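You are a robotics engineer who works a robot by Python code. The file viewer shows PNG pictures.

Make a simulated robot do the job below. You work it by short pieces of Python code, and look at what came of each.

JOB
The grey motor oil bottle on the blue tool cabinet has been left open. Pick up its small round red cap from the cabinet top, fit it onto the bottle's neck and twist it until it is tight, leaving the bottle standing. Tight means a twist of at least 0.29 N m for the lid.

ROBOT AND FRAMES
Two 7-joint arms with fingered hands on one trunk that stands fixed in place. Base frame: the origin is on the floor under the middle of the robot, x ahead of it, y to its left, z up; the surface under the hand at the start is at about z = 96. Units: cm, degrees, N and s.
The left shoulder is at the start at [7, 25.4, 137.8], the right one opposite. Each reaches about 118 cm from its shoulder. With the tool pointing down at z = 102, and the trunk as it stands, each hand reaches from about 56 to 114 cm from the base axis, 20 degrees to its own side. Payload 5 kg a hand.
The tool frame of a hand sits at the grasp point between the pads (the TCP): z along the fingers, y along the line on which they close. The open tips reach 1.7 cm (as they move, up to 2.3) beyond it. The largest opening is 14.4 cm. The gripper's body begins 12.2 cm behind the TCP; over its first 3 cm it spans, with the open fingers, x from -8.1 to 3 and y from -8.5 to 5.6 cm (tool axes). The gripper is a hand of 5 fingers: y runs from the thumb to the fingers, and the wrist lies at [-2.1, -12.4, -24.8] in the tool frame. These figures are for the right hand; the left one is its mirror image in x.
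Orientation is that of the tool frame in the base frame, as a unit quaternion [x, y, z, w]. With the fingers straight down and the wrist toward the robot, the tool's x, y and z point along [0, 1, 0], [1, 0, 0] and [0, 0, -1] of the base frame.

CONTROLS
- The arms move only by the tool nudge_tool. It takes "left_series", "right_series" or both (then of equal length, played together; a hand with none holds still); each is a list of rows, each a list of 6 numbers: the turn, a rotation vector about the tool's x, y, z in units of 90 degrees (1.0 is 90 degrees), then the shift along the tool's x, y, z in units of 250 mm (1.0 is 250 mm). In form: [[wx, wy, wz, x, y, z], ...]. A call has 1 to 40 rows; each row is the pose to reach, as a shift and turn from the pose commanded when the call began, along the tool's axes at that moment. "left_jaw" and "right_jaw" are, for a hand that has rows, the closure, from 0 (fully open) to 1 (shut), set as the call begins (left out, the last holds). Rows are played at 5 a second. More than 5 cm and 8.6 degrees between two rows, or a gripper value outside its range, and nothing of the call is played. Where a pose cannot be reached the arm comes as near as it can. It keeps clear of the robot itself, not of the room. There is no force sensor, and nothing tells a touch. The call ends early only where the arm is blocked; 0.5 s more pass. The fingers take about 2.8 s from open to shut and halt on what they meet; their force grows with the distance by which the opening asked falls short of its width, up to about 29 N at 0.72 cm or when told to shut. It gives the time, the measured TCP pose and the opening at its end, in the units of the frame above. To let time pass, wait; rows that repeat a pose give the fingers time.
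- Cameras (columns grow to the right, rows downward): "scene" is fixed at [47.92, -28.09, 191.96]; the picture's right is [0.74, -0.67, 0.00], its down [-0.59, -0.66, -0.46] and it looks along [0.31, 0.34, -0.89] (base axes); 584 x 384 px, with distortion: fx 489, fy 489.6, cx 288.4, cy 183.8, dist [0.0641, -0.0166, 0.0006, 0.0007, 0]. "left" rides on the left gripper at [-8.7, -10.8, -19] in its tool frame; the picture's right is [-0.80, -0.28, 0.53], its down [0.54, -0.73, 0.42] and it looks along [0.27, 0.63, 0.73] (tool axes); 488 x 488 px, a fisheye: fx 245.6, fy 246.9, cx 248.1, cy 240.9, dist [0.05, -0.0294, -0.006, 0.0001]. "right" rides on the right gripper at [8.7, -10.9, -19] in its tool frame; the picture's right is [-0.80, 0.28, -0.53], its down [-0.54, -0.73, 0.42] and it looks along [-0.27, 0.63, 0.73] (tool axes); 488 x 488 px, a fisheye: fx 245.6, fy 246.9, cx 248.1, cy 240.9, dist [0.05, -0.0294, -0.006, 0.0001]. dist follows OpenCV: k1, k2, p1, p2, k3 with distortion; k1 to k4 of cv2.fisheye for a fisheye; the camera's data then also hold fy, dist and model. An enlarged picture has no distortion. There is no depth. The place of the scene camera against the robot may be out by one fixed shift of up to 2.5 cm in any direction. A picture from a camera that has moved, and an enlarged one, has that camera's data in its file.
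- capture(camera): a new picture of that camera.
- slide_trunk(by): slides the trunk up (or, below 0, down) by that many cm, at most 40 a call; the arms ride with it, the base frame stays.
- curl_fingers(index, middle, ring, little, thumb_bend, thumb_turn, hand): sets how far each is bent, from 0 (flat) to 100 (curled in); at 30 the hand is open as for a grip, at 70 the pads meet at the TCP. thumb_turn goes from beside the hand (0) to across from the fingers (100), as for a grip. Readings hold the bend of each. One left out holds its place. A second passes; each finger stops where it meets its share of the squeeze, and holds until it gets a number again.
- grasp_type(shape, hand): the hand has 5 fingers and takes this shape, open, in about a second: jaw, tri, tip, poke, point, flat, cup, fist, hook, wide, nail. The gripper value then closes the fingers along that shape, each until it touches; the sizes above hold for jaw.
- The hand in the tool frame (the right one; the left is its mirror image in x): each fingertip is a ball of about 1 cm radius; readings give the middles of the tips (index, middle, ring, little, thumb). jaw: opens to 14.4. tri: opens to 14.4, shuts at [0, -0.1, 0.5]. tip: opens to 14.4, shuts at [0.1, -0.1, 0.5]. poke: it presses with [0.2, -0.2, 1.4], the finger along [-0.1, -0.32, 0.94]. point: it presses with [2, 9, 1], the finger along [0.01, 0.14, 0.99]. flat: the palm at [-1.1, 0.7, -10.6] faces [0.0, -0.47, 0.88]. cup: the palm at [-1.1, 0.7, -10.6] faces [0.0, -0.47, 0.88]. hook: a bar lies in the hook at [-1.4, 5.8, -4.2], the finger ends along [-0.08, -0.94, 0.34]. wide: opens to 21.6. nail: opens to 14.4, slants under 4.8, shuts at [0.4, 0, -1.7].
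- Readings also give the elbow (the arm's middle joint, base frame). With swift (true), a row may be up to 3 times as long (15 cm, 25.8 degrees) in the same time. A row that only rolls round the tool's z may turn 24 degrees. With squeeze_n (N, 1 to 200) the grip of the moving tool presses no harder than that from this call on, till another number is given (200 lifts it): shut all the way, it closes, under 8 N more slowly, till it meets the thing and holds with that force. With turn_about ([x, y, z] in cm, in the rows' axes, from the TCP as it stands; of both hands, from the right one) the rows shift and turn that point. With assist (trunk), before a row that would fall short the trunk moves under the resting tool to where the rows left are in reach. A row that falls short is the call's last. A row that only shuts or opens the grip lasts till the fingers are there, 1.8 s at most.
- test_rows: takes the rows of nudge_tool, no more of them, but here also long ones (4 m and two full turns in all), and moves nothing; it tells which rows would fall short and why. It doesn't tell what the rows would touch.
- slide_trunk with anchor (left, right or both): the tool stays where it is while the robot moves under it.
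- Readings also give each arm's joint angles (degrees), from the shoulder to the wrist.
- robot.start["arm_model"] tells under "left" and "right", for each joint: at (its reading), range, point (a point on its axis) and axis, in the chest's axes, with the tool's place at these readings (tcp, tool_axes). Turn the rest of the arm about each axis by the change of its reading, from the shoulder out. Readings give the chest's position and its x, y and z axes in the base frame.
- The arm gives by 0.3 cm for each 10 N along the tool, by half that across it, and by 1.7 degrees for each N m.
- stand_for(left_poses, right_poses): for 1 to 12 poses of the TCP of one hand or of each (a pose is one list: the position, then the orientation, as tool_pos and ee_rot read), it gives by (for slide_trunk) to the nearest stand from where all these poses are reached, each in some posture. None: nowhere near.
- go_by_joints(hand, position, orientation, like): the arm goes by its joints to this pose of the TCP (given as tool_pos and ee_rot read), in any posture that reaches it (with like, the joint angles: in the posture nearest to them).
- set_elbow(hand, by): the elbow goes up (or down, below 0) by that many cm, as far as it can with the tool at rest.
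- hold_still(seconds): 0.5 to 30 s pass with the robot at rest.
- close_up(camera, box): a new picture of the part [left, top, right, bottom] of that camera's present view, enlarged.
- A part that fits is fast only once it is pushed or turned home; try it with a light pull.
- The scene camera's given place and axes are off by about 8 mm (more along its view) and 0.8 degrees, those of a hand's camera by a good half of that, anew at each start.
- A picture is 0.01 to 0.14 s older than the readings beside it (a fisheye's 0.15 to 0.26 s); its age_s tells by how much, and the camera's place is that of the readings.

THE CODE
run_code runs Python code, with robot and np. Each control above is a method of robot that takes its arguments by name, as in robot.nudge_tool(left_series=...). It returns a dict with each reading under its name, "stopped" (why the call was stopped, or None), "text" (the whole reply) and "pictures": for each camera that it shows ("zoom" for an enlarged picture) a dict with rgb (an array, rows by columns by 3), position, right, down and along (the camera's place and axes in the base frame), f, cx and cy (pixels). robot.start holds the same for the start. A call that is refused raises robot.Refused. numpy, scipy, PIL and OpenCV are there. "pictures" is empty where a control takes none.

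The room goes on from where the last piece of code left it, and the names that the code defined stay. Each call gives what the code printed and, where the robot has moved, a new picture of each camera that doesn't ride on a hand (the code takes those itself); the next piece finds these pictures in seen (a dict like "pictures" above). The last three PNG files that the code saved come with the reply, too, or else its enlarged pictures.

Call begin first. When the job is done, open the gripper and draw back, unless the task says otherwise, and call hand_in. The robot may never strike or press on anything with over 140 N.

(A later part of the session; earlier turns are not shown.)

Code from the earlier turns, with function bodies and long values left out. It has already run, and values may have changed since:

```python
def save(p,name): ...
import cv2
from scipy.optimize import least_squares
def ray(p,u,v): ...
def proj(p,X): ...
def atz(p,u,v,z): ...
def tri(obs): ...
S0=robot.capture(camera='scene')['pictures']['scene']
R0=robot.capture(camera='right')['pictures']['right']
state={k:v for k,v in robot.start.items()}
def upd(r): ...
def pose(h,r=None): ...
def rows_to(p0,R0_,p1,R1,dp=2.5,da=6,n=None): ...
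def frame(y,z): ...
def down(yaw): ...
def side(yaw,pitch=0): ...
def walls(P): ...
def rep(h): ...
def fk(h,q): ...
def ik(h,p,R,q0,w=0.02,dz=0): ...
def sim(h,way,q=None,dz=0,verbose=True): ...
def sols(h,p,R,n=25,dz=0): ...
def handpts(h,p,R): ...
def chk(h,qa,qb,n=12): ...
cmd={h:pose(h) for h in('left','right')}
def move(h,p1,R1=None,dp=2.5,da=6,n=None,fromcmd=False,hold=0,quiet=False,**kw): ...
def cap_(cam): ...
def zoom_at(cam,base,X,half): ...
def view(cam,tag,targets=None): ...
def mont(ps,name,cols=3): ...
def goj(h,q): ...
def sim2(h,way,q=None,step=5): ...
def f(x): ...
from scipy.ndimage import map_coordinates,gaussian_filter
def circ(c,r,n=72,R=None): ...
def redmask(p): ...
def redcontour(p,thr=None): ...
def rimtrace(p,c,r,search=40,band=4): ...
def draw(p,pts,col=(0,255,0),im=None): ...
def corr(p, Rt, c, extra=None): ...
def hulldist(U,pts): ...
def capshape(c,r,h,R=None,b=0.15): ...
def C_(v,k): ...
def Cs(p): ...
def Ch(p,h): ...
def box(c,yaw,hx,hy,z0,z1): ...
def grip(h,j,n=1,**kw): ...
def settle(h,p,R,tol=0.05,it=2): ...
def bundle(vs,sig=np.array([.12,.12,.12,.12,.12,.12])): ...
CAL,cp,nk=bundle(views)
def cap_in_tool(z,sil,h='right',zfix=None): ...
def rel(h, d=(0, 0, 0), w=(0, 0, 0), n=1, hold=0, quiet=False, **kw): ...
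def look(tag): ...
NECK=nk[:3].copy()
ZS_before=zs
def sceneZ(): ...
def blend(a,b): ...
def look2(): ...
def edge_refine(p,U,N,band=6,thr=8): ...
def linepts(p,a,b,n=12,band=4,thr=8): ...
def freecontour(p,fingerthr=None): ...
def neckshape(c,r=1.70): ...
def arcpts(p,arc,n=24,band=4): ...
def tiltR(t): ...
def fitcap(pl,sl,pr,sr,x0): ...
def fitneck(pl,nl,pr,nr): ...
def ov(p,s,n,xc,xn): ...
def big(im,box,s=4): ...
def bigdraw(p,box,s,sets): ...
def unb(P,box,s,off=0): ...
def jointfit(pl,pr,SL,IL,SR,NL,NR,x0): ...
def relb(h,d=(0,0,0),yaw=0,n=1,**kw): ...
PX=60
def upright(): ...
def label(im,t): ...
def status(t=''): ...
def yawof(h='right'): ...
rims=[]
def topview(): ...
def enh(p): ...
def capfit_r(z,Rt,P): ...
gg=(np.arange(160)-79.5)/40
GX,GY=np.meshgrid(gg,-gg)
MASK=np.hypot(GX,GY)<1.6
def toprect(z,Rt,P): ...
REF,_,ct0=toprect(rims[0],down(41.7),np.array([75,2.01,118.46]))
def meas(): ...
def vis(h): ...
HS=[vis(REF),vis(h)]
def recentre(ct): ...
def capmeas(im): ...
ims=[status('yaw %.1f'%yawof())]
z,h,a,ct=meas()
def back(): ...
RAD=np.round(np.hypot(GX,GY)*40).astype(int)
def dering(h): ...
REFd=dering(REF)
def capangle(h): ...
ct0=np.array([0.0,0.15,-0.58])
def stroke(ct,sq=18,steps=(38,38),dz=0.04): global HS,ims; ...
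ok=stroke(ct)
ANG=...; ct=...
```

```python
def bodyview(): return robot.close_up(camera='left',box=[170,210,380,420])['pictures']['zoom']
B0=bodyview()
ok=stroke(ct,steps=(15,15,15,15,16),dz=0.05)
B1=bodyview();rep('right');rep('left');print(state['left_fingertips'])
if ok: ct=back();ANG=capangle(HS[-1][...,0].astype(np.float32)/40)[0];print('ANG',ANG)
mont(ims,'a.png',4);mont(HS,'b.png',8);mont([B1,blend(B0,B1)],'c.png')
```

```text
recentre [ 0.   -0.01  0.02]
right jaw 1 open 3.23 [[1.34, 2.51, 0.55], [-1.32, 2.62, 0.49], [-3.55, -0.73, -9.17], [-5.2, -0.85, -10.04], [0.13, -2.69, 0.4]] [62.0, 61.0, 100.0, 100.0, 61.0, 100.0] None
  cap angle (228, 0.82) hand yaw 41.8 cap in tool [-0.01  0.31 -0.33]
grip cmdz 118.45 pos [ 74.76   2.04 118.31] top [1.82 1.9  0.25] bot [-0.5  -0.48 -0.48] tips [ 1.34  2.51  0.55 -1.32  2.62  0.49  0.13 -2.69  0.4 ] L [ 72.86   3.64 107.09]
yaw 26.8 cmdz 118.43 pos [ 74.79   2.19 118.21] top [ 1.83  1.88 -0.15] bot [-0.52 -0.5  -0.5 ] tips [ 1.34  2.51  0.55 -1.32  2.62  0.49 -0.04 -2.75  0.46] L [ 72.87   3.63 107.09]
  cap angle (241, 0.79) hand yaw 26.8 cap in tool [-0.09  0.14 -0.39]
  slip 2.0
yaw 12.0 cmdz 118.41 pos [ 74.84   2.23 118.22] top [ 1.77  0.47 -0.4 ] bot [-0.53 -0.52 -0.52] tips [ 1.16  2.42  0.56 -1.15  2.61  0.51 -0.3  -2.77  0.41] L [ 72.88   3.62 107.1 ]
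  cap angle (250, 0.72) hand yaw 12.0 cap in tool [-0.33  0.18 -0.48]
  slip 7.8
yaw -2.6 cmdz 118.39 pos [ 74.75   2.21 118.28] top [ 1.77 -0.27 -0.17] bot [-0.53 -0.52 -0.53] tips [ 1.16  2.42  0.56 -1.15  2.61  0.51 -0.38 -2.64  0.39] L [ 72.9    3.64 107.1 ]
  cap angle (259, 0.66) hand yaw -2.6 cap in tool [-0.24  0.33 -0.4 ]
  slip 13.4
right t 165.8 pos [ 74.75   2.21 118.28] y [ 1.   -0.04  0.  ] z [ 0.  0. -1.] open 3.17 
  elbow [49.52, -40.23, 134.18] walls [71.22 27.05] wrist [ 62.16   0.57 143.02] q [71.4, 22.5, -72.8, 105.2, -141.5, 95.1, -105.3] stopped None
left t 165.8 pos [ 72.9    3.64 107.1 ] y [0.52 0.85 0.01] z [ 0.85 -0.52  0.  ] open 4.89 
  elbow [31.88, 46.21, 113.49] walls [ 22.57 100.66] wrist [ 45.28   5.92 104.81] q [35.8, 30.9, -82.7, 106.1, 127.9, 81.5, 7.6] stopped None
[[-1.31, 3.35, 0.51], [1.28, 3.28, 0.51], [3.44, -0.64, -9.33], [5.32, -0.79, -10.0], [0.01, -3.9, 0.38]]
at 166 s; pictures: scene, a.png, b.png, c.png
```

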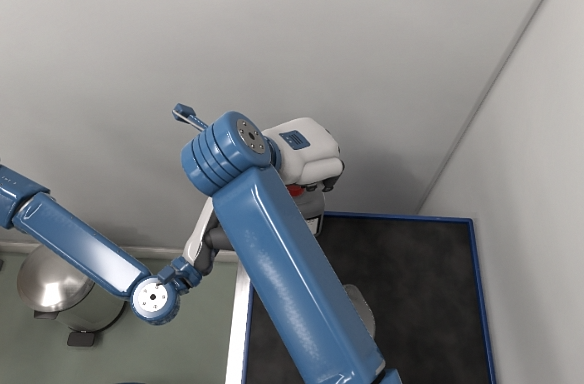

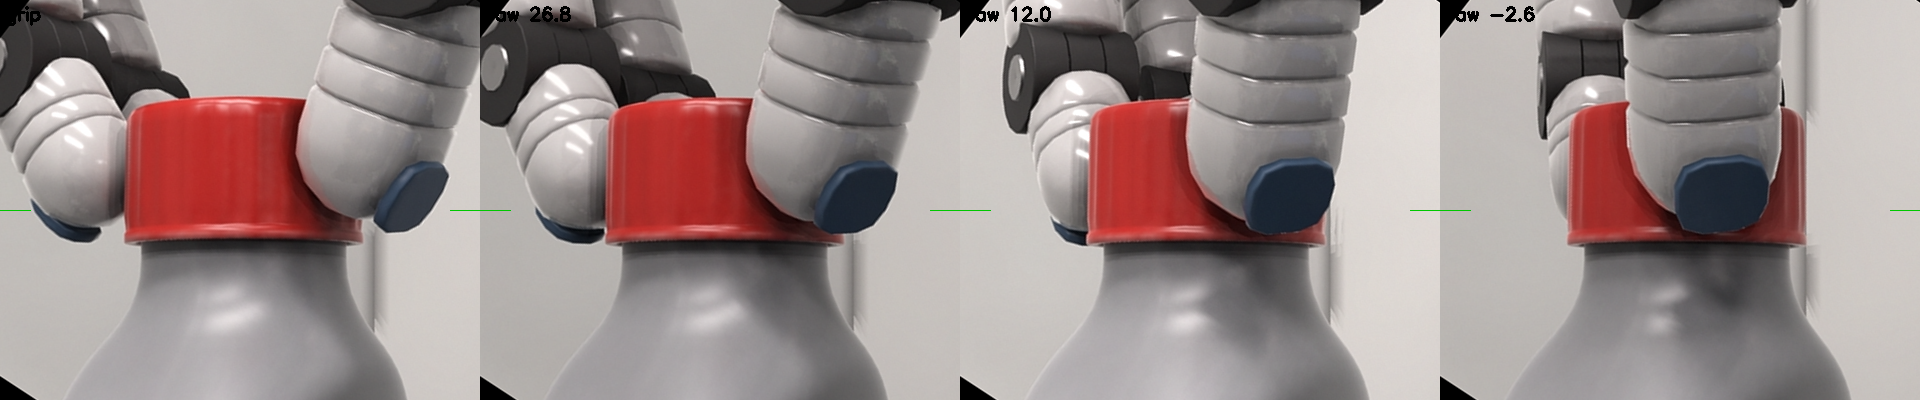

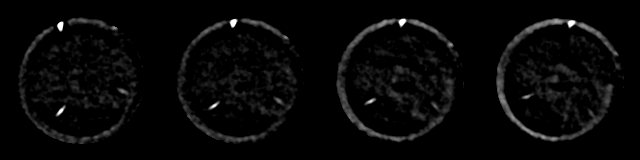

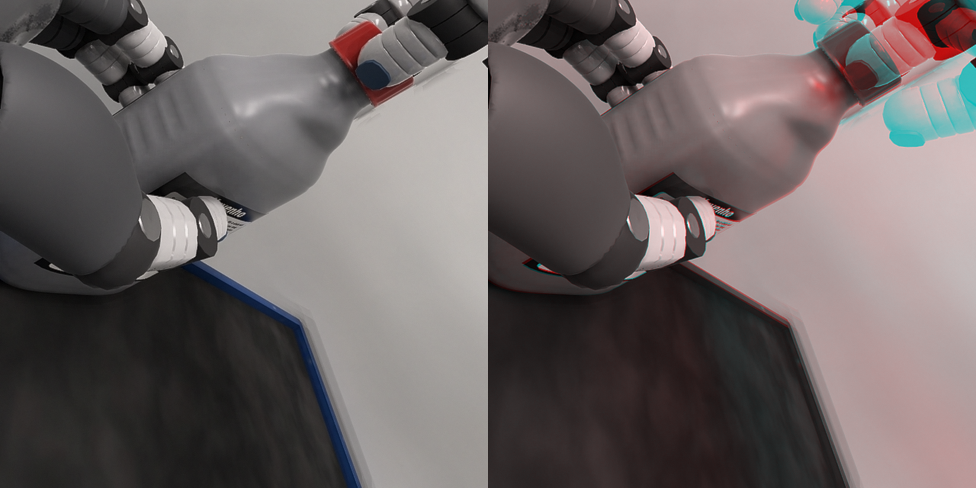

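```python
ct=back();ANG=capangle(HS[-1][...,0].astype(np.float32)/40)[0];print('ANG',ANG)
grip('left',1,3,squeeze_n=200)
d=np.clip((ct-ct0)*0.7,-0.3,0.3);rel('right',d,quiet=True,hold=1)
grip('right',1,6,squeeze_n=200);upd(robot.hold_still(seconds=0.5));z,h,a,ct=meas();ims=[status('grip')];HS=[vis(h)];y0=yawof();yl0=yawof('left');tot=0;log=[]
for s in(8,8,8,8,8):
    r=relb('right',(0,0,-0.01),yaw=-s,n=3,quiet=True,hold=2);tot+=s;ims.append(status('yaw %.1f'%yawof()));z,h,a,ct=meas();HS.append(vis(h))
    log.append((tot,a[0],round(tot-(y0-yawof()),2),round(yl0-yawof('left'),2)))
    if r['stopped']: break
print(log);B1=bodyview();print(state['left_fingertips'])
mont(ims,'a.png',3);mont(HS,'b.png',8);mont([B1,blend(B0,B1)],'c.png')
```

```text
right jaw 0.58 open 6.07 [[1.24, 3.99, 0.48], [-1.31, 4.0, 0.59], [-3.48, -0.93, -7.95], [-5.12, -1.24, -8.8], [-0.04, -4.13, 0.42]] [54.0, 53.0, 95.0, 96.0, 53.0, 100.0] None
back 41.9 cmdz 118.39 pos [ 74.87   2.1  118.36] top [1.8  1.88 1.8 ] bot [-0.52 -0.5  -0.5 ] tips [ 1.24  3.99  0.48 -1.31  4.    0.59 -0.04 -4.13  0.42] L [ 72.85   3.64 107.07]
right t 171.2 pos [ 74.87   2.1  118.36] y [0.74 0.67 0.  ] z [-0.  0. -1.] open 6.08 
  elbow [47.43, -45.87, 135.11] walls [76.69 24.54] wrist [ 67.06  -7.86 143.12] q [71.5, 30.2, -71.1, 102.6, -120.6, 68.7, -152.3] stopped None
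  cap angle (258, 0.84) hand yaw 41.9 cap in tool [-0.05  0.2  -0.39]
ANG 258
left jaw 1 open 4.74 [[-1.27, 3.24, 0.61], [1.24, 3.3, 0.45], [3.44, -0.64, -9.33], [5.32, -0.79, -10.0], [0.02, -3.96, 0.39]] [57.0, 58.0, 100.0, 100.0, 55.0, 100.0] None
right jaw 1 open 3.1 [[1.32, 2.4, 0.54], [-1.17, 2.61, 0.51], [-3.57, -0.78, -9.24], [-5.22, -0.82, -9.95], [0.01, -2.65, 0.41]] [62.0, 62.0, 100.0, 100.0, 61.0, 100.0] None
  cap angle (258, 0.84) hand yaw 42.1 cap in tool [-0.09  0.34 -0.62]
grip cmdz 118.26 pos [ 74.9    2.07 117.98] top [ 1.77  1.85 -0.08] bot [-0.55 -0.52 -0.53] tips [ 1.32  2.4   0.54 -1.17  2.61  0.51  0.01 -2.65  0.41] L [ 72.89   3.65 107.07]
yaw 34.6 cmdz 118.25 pos [ 74.78   2.12 118.07] top [ 1.75  1.85 -0.2 ] bot [-0.55 -0.52 -0.52] tips [ 1.23  2.32  0.47 -1.17  2.61  0.51 -0.27 -2.75  0.28] L [ 72.92   3.62 107.11]
  cap angle (259, 0.81) hand yaw 34.6 cap in tool [-0.19  0.39 -0.56]
yaw 26.8 cmdz 118.24 pos [ 74.78   2.14 118.06] top [ 1.77  1.82 -0.38] bot [-0.57 -0.53 -0.53] tips [ 1.26  2.18  0.53 -1.17  2.61  0.51 -0.49 -2.61  0.37] L [ 73.02   3.53 107.15]
  cap angle (262, 0.8) hand yaw 26.8 cap in tool [-0.17  0.28 -0.52]
yaw 19.0 cmdz 118.23 pos [ 74.82   2.12 118.07] top [1.75 1.83  nan] bot [-0.57 -0.55   nan] tips [ 1.31  2.29  0.48 -1.39  2.61  0.54 -0.22 -2.64  0.34] L [ 73.02   3.49 107.16]
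  cap angle (268, 0.75) hand yaw 19.0 cap in tool [-0.29  0.33 -0.64]
yaw 11.2 cmdz 118.22 pos [ 74.77   2.15 118.05] top [ 1.75 -0.15   nan] bot [-0.58 -0.55   nan] tips [ 1.28  2.18  0.56 -1.39  2.61  0.54 -0.14 -2.64  0.3 ] L [ 73.     3.49 107.15]
  cap angle (274, 0.7) hand yaw 11.2 cap in tool [-0.28  0.31 -0.56]
yaw 2.8 cmdz 118.21 pos [ 74.73   2.16 118.08] top [-0.53 -0.42  1.72] bot [-0.57 -0.57 -0.62] tips [ 1.14  2.02  0.5  -1.36  2.56  0.41  0.73 -2.41  0.25] L [ 72.89   3.43 107.13]
  cap angle (275, 0.18) hand yaw 2.8 cap in tool [-0.59  0.32 -0.41]
[(8, 259, np.float64(0.46), np.float64(0.26)), (16, 262, np.float64(0.66), np.float64(0.49)), (24, 268, np.float64(0.87), np.float64(0.75)), (32, 274, np.float64(1.1), np.float64(0.92)), (40, 275, np.float64(0.66), np.float64(0.92))]
[[-1.31, 3.32, 0.62], [1.3, 3.26, 0.62], [3.44, -0.64, -9.33], [5.32, -0.79, -10.0], [0.09, -3.86, 0.35]]
at 183 s; pictures: scene, a.png, b.png, c.png
```

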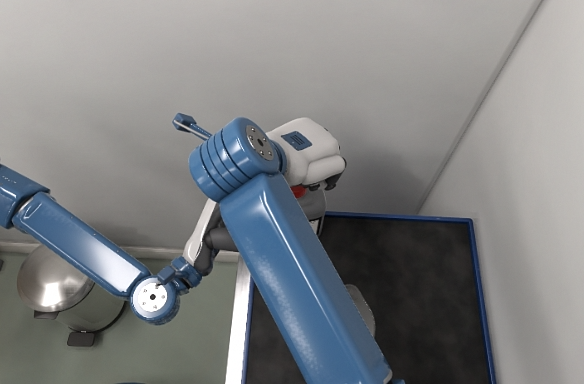

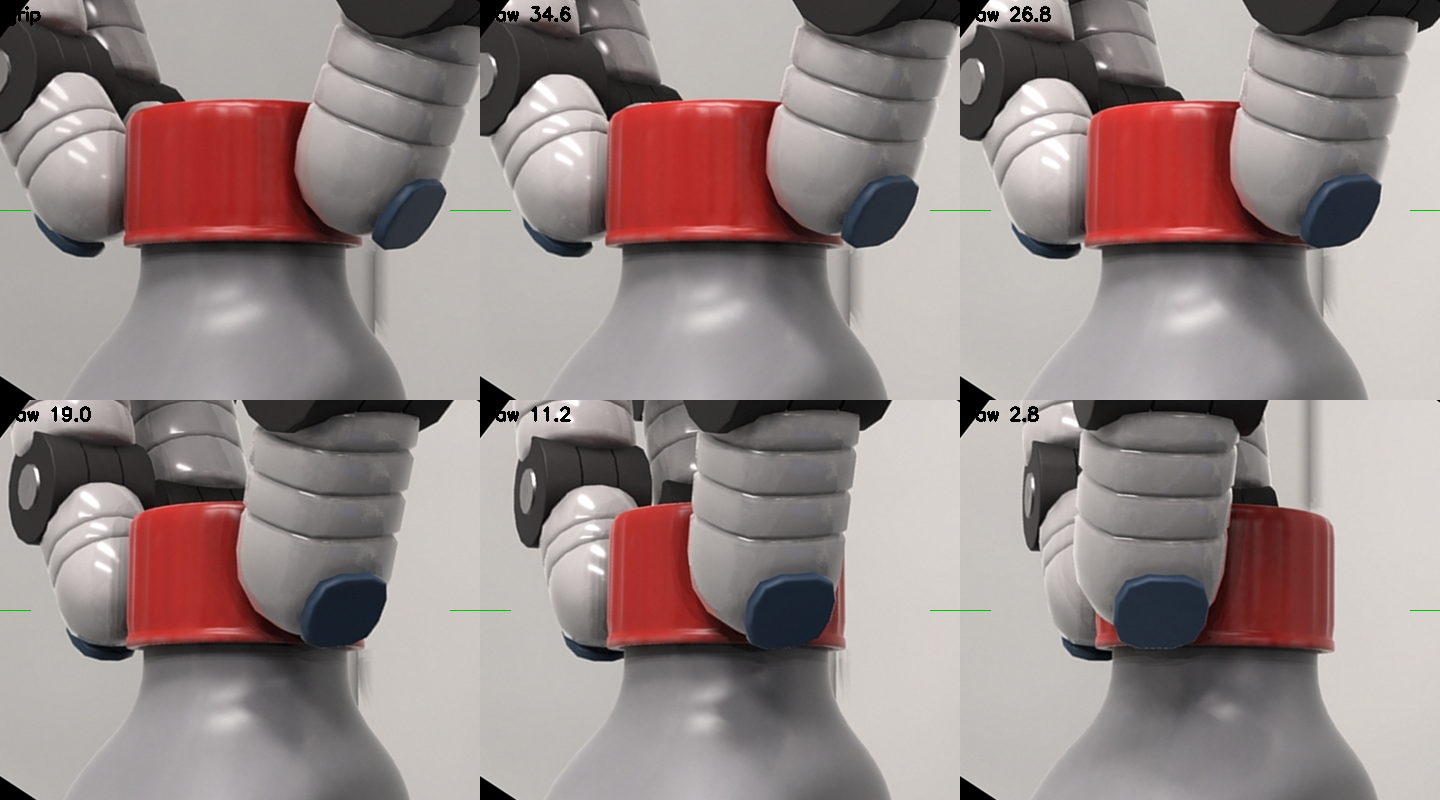

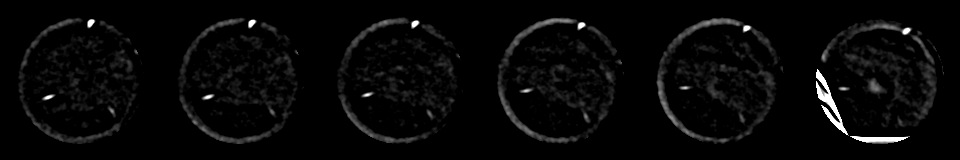

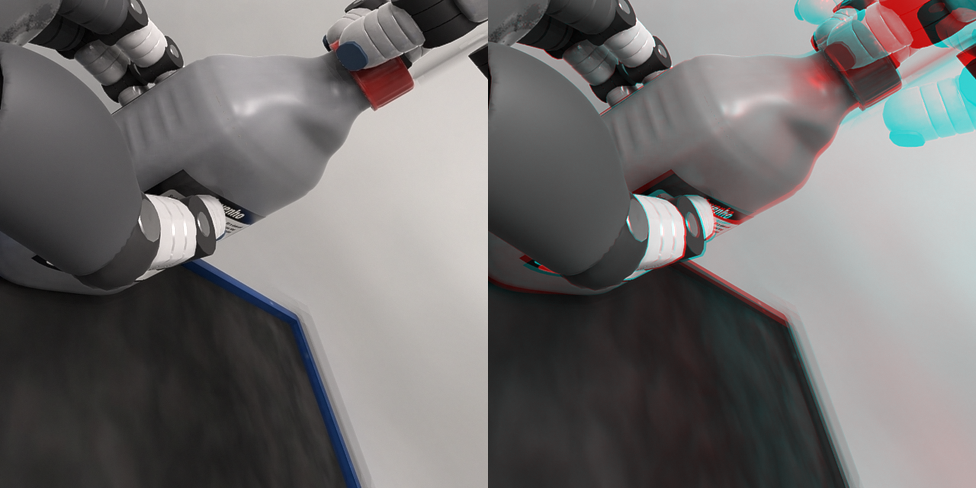

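```python
ims=[];HS=[];ANG=258
ct=back();print('left yaw',yawof('left'),yl0)
B2=bodyview()
mont([ims[-1],B2,blend(B0,B2)],'a.png',3);mont([vis(REF)]+HS,'b.png',8)
```

```text
right jaw 0.58 open 6.09 [[1.26, 3.98, 0.57], [-1.17, 4.06, 0.54], [-3.58, -0.93, -7.92], [-5.2, -1.12, -8.9], [-0.02, -4.18, 0.52]] [53.0, 53.0, 95.0, 97.0, 54.0, 100.0] None
back 42.0 cmdz 118.21 pos [ 74.96   2.18 118.13] top [1.7  1.8  1.73] bot [-0.6  -0.57 -0.58] tips [ 1.26  3.98  0.57 -1.17  4.06  0.54 -0.02 -4.18  0.52] L [ 72.85   3.45 107.11]
right t 187.7 pos [ 74.96   2.18 118.13] y [ 0.74  0.67 -0.  ] z [-0.01  0.   -1.  ] open 6.07 
  elbow [47.48, -46.09, 135.4] walls [76.81 24.35] wrist [ 67.28  -7.74 142.95] q [72.4, 30.3, -72.1, 102.2, -119.8, 68.1, -152.3] stopped None
  cap angle (272, 0.86) hand yaw 42.0 cap in tool [-0.12 -0.12 -0.56]
left yaw 59.234793329127605 59.234263041335524
at 188 s; pictures: scene, a.png, b.png
```

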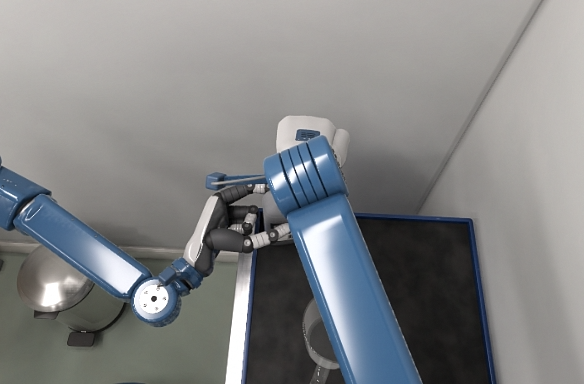

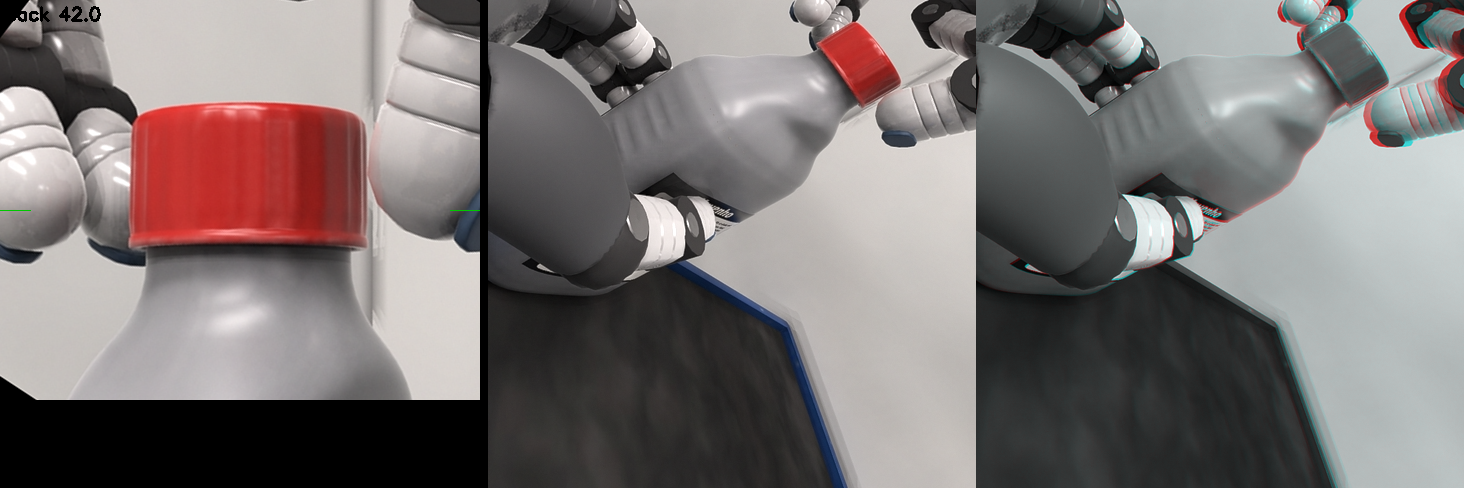

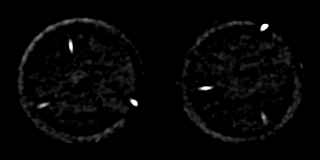

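```python
ANG=272
d=np.clip((ct-ct0)*0.7,-0.3,0.3);rel('right',d,quiet=True,hold=1)
grip('right',1,6,squeeze_n=200);upd(robot.hold_still(seconds=0.5));z,h,a,ct=meas();ims=[status('grip')];HS=[vis(h)];y0=yawof();yl0=yawof('left');tot=0;log=[]
for s in(6,6,6):
    r=relb('right',(0,0,0),yaw=-s,n=3,quiet=True,hold=2);tot+=s;ims.append(status('yaw %.1f'%yawof()));z,h,a,ct=meas();HS.append(vis(h))
    log.append((tot,a[0],float(round(tot-(y0-yawof()),2)),float(round(yl0-yawof('left'),2))))
    if r['stopped']: break
print(log)
yb=yawof();grip('right',0.55,2);upd(robot.hold_still(seconds=0.5));print('yaw loaded',yb,'released',yawof());z,h,a,ct=meas();HS.append(vis(h));ims.append(status('open'))
mont(ims,'a.png',3);mont(HS,'b.png',8)
```

```text
right jaw 1 open 2.94 [[1.18, 2.52, 0.38], [-1.35, 2.61, 0.55], [-3.58, -0.78, -9.22], [-5.19, -0.82, -9.92], [-0.09, -2.52, 0.44]] [62.0, 61.0, 100.0, 100.0, 62.0, 100.0] None
  cap angle (272, 0.83) hand yaw 41.9 cap in tool [-0.24  0.41 -0.73]
grip cmdz 118.19 pos [ 74.72   1.85 118.  ] top [ 1.73  1.8  -0.2 ] bot [-0.58 -0.57 -0.58] tips [ 1.18  2.52  0.38 -1.35  2.61  0.55 -0.09 -2.52  0.44] L [ 72.87   3.44 107.12]
yaw 36.5 cmdz 118.19 pos [ 74.72   1.88 118.02] top [ 1.73  1.8  -0.23] bot [-0.58 -0.55 -0.57] tips [ 1.28  2.47  0.52 -1.35  2.61  0.55 -0.33 -2.45  0.37] L [ 72.9    3.45 107.08]
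  cap angle (273, 0.78) hand yaw 36.5 cap in tool [-0.2   0.52 -0.62]
yaw 30.7 cmdz 118.19 pos [ 74.7    1.87 118.03] top [ 1.72  1.8  -0.28] bot [-0.57 -0.55 -0.57] tips [ 1.19  2.31  0.5  -1.3   2.69  0.62 -0.49 -2.46  0.39] L [ 72.9    3.42 107.09]
  cap angle (273, 0.77) hand yaw 30.7 cap in tool [-0.24  0.38 -0.73]
yaw 25.1 cmdz 118.19 pos [ 74.76   1.87 118.05] top [ 1.72  1.82 -0.38] bot [-0.57 -0.55 -0.55] tips [ 1.19  2.24  0.5  -1.28  2.63  0.61 -0.6  -2.63  0.41] L [ 72.97   3.39 107.2 ]
  cap angle (275, 0.72) hand yaw 25.1 cap in tool [-0.26  0.46 -0.66]
[(6, 273, 0.56, 0.16), (12, 273, 0.72, 0.49), (18, 275, 1.12, 0.9)]
right jaw 0.55 open 6.45 [[1.3, 4.23, 0.59], [-1.23, 4.14, 0.58], [-3.65, -0.96, -7.75], [-5.26, -1.1, -8.71], [-0.06, -4.45, 0.39]] [52.0, 52.0, 95.0, 96.0, 51.0, 100.0] None
yaw loaded 25.065817199530155 released 23.92347728168867
  cap angle (272, 0.82) hand yaw 23.9 cap in tool [ 0.01  0.34 -0.47]
open cmdz 118.19 pos [ 74.75   1.87 118.08] top [1.77 1.83 1.75] bot [-0.57 -0.53 -0.55] tips [ 1.3   4.23  0.59 -1.23  4.14  0.58 -0.06 -4.45  0.39] L [ 72.89   3.49 107.  ]
at 198 s; pictures: scene, a.png, b.png
```

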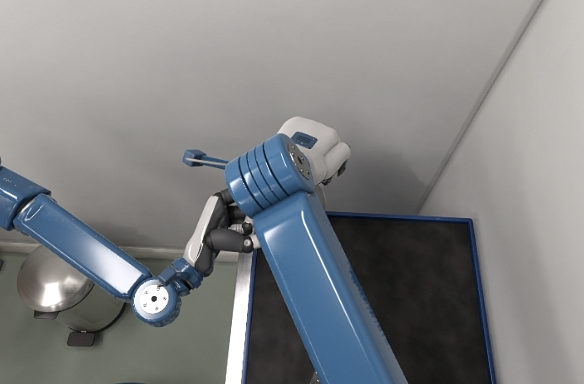

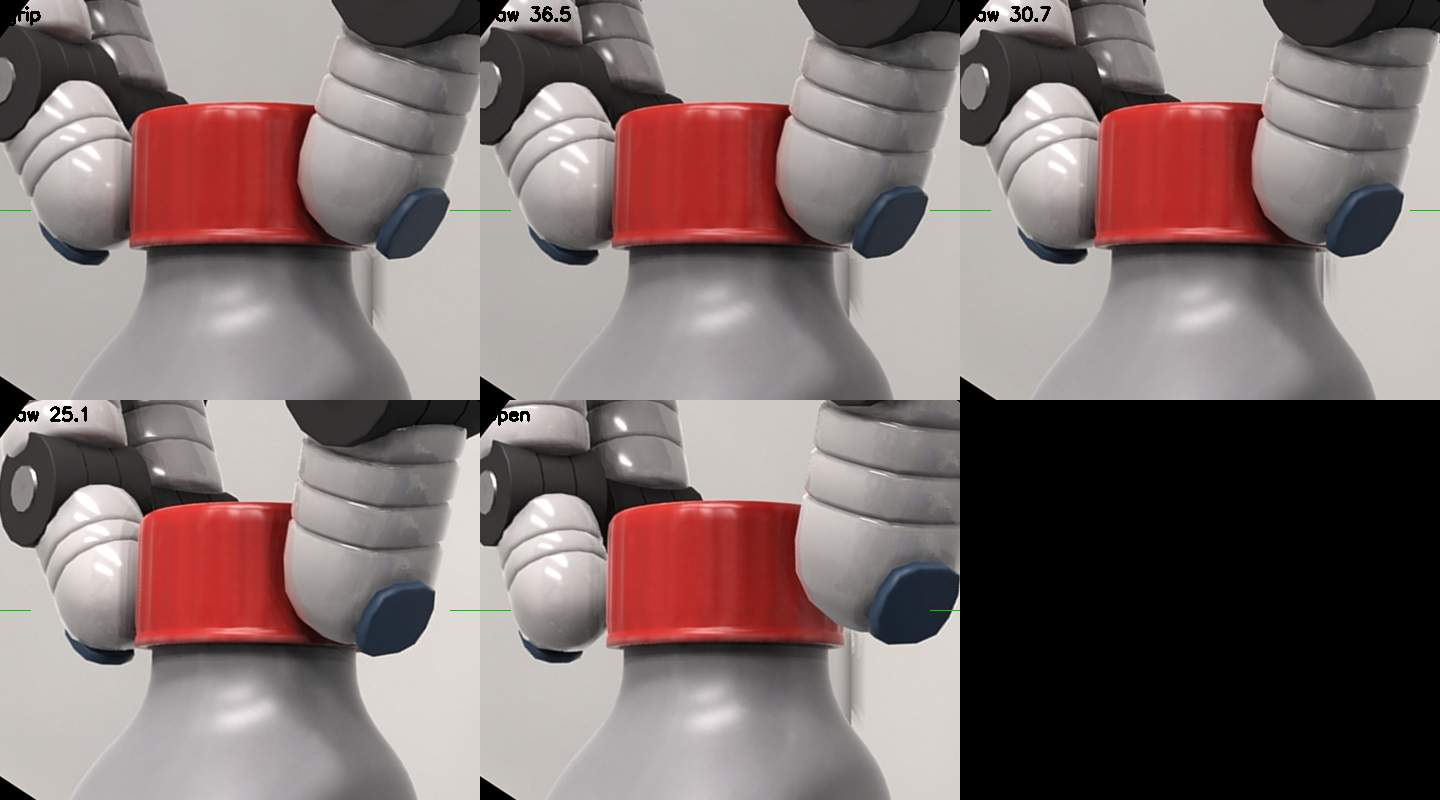

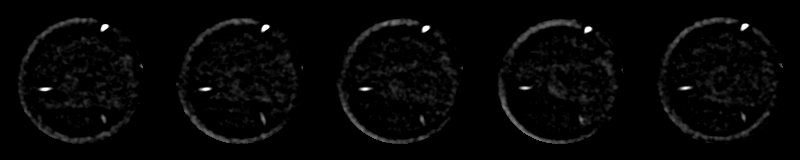

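```python
grip('right',0.4,2)
relb('right',(0,0,12),n=8)
move('right',[70,-32,133],down(15),dp=2.5)
zb=sceneZ()
grip('left',1,3,squeeze_n=8)
grip('left',0.55,3,squeeze_n=4)
grip('left',0.2,3)
upd(robot.hold_still(seconds=1));za=sceneZ()
mont([zb,za,blend(ZS_before,zb),blend(ZS_before,za)],'a.png',2)
```

```text
right jaw 0.4 open 8.34 [[1.15, 5.36, 0.62], [-1.26, 5.32, 0.59], [-3.65, -0.96, -7.75], [-5.26, -1.1, -8.71], [-0.03, -5.42, 0.41]] [46.0, 46.0, 95.0, 96.0, 48.0, 100.0] None
right t 201.1 pos [ 74.8    1.86 129.9 ] y [0.91 0.41 0.  ] z [ 0. -0. -1.] open 8.34 
  elbow [49.51, -43.99, 141.0] walls [73.89 24.4 ] wrist [ 64.23  -5.03 154.68] q [79.9, 27.1, -67.4, 105.2, -123.1, 84.9, -132.1] stopped None
right t 204.9 pos [ 70.18 -32.04 133.2 ] y [0.96 0.27 0.  ] z [ 0.    0.01 -1.  ] open 8.35 
  elbow [29.12, -66.48, 142.95] walls [104.21  22.91] wrist [ 58.74 -37.51 157.94] q [73.9, 64.5, -56.2, 116.6, -108.3, 78.8, -146.6] stopped None
left jaw 1 open 5.0 [[-1.25, 3.3, 0.59], [1.27, 3.26, 0.5], [3.44, -0.64, -9.33], [5.17, -0.81, -10.14], [-0.09, -3.97, 0.42]] [57.0, 58.0, 100.0, 100.0, 55.0, 100.0] None
left jaw 0.55 open 6.42 [[-1.19, 4.17, 0.59], [1.31, 4.15, 0.47], [3.51, -0.9, -7.87], [5.19, -1.19, -8.92], [-0.04, -4.47, 0.52]] [52.0, 52.0, 95.0, 97.0, 53.0, 100.0] None
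left jaw 0.2 open 11.74 [[-1.24, 6.7, 0.6], [1.18, 6.74, 0.58], [3.51, -0.9, -7.87], [5.11, -1.18, -8.77], [0.13, -6.88, 0.49]] [38.0, 38.0, 95.0, 96.0, 37.0, 99.0] None
at 211 s; pictures: scene, a.png
```

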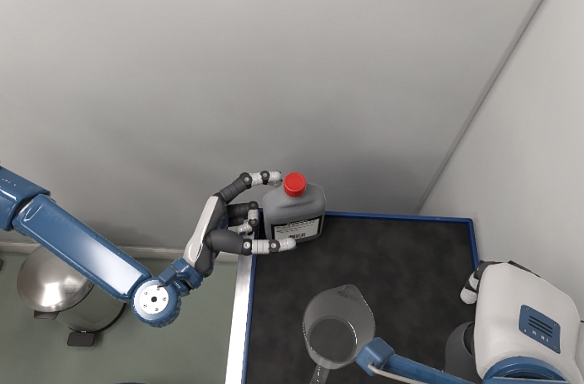

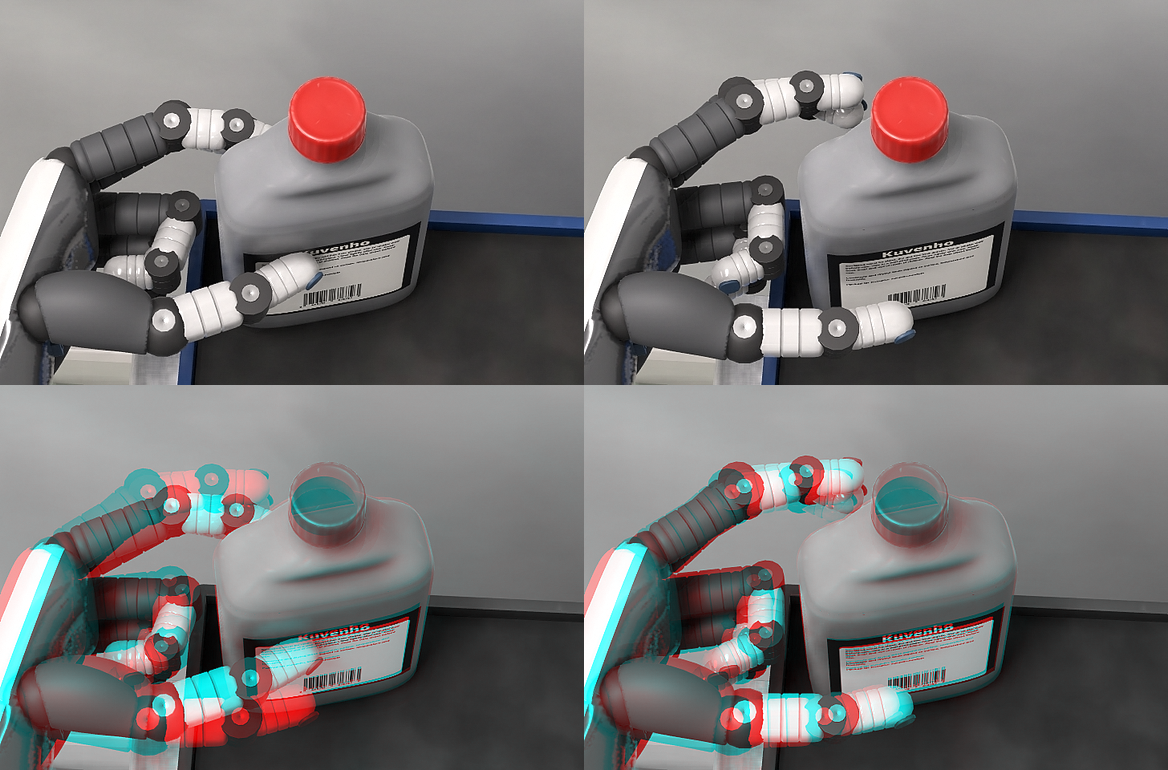

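```python
cmd['left']=pose('left')
rel('left',(0,0,-18),n=12)
grip('left',0,2);grip('right',0,2)
upd(robot.hold_still(seconds=1));rep('left');rep('right')
s=cap_('scene');b=cap_('left');zl=zoom_at('left',b,NECK+[0,0,-3],55);br=cap_('right')
mont([s,blend(S0,s)],'a.png',2);mont([zl,br,R0],'b.png')
```

```text
left t 214.2 pos [ 57.36  12.79 106.99] y [0.51 0.86 0.01] z [ 0.86 -0.51  0.01] open 11.75 
  elbow [22.39, 56.28, 115.52] walls [ 22.16 114.49] wrist [ 29.72  14.73 104.67] q [25.6, 45.6, -87.6, 123.3, 116.9, 89.3, 10.2] stopped None
left jaw 0 open 13.71 [[-1.19, 8.11, 0.48], [1.25, 8.26, 0.57], [3.51, -0.9, -7.87], [5.11, -1.18, -8.77], [-0.01, -8.29, 0.3]] [30.0, 30.0, 95.0, 96.0, 33.0, 97.0] None
right jaw 0 open 13.86 [[1.12, 8.12, 0.47], [-1.13, 8.16, 0.64], [-3.65, -0.96, -7.75], [-5.26, -1.1, -8.71], [0.17, -8.25, 0.41]] [30.0, 30.0, 95.0, 96.0, 33.0, 97.0] None
left t 226.3 pos [ 57.38  12.78 107.  ] y [0.51 0.86 0.01] z [ 0.86 -0.51  0.01] open 13.71 
  elbow [22.39, 56.28, 115.52] walls [ 22.16 114.49] wrist [ 29.74  14.72 104.68] q [25.6, 45.6, -87.6, 123.3, 116.9, 89.3, 10.2] stopped None
right t 226.3 pos [ 70.17 -32.17 132.94] y [0.96 0.27 0.  ] z [ 0.  0. -1.] open 13.86 
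  elbow [29.42, -66.26, 142.86] walls [103.85  22.86] wrist [ 58.72 -37.57 157.7 ] q [74.1, 64.4, -56.2, 116.3, -108.2, 79.0, -146.8] stopped None
at 227 s; pictures: scene, a.png, b.png
```

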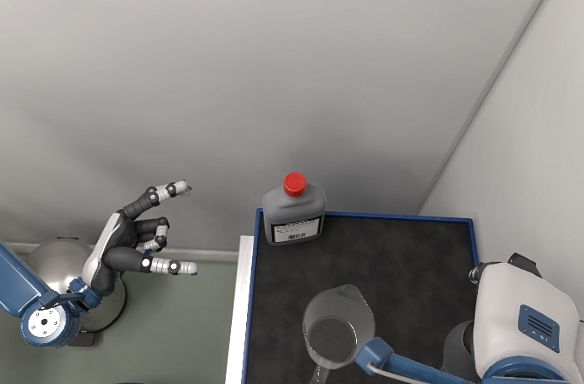

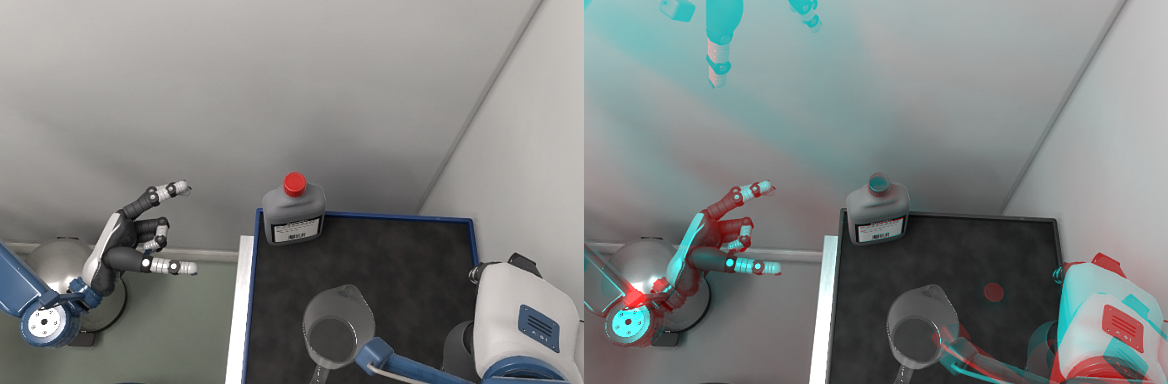

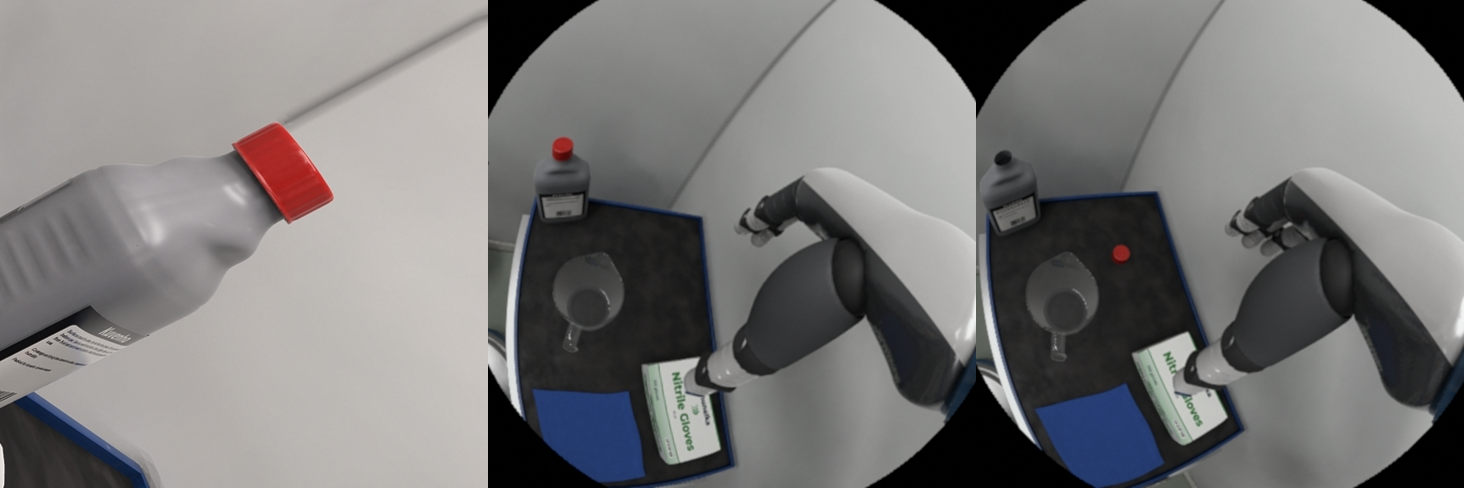

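Request:
hand_in()

```text
Handed in.
```

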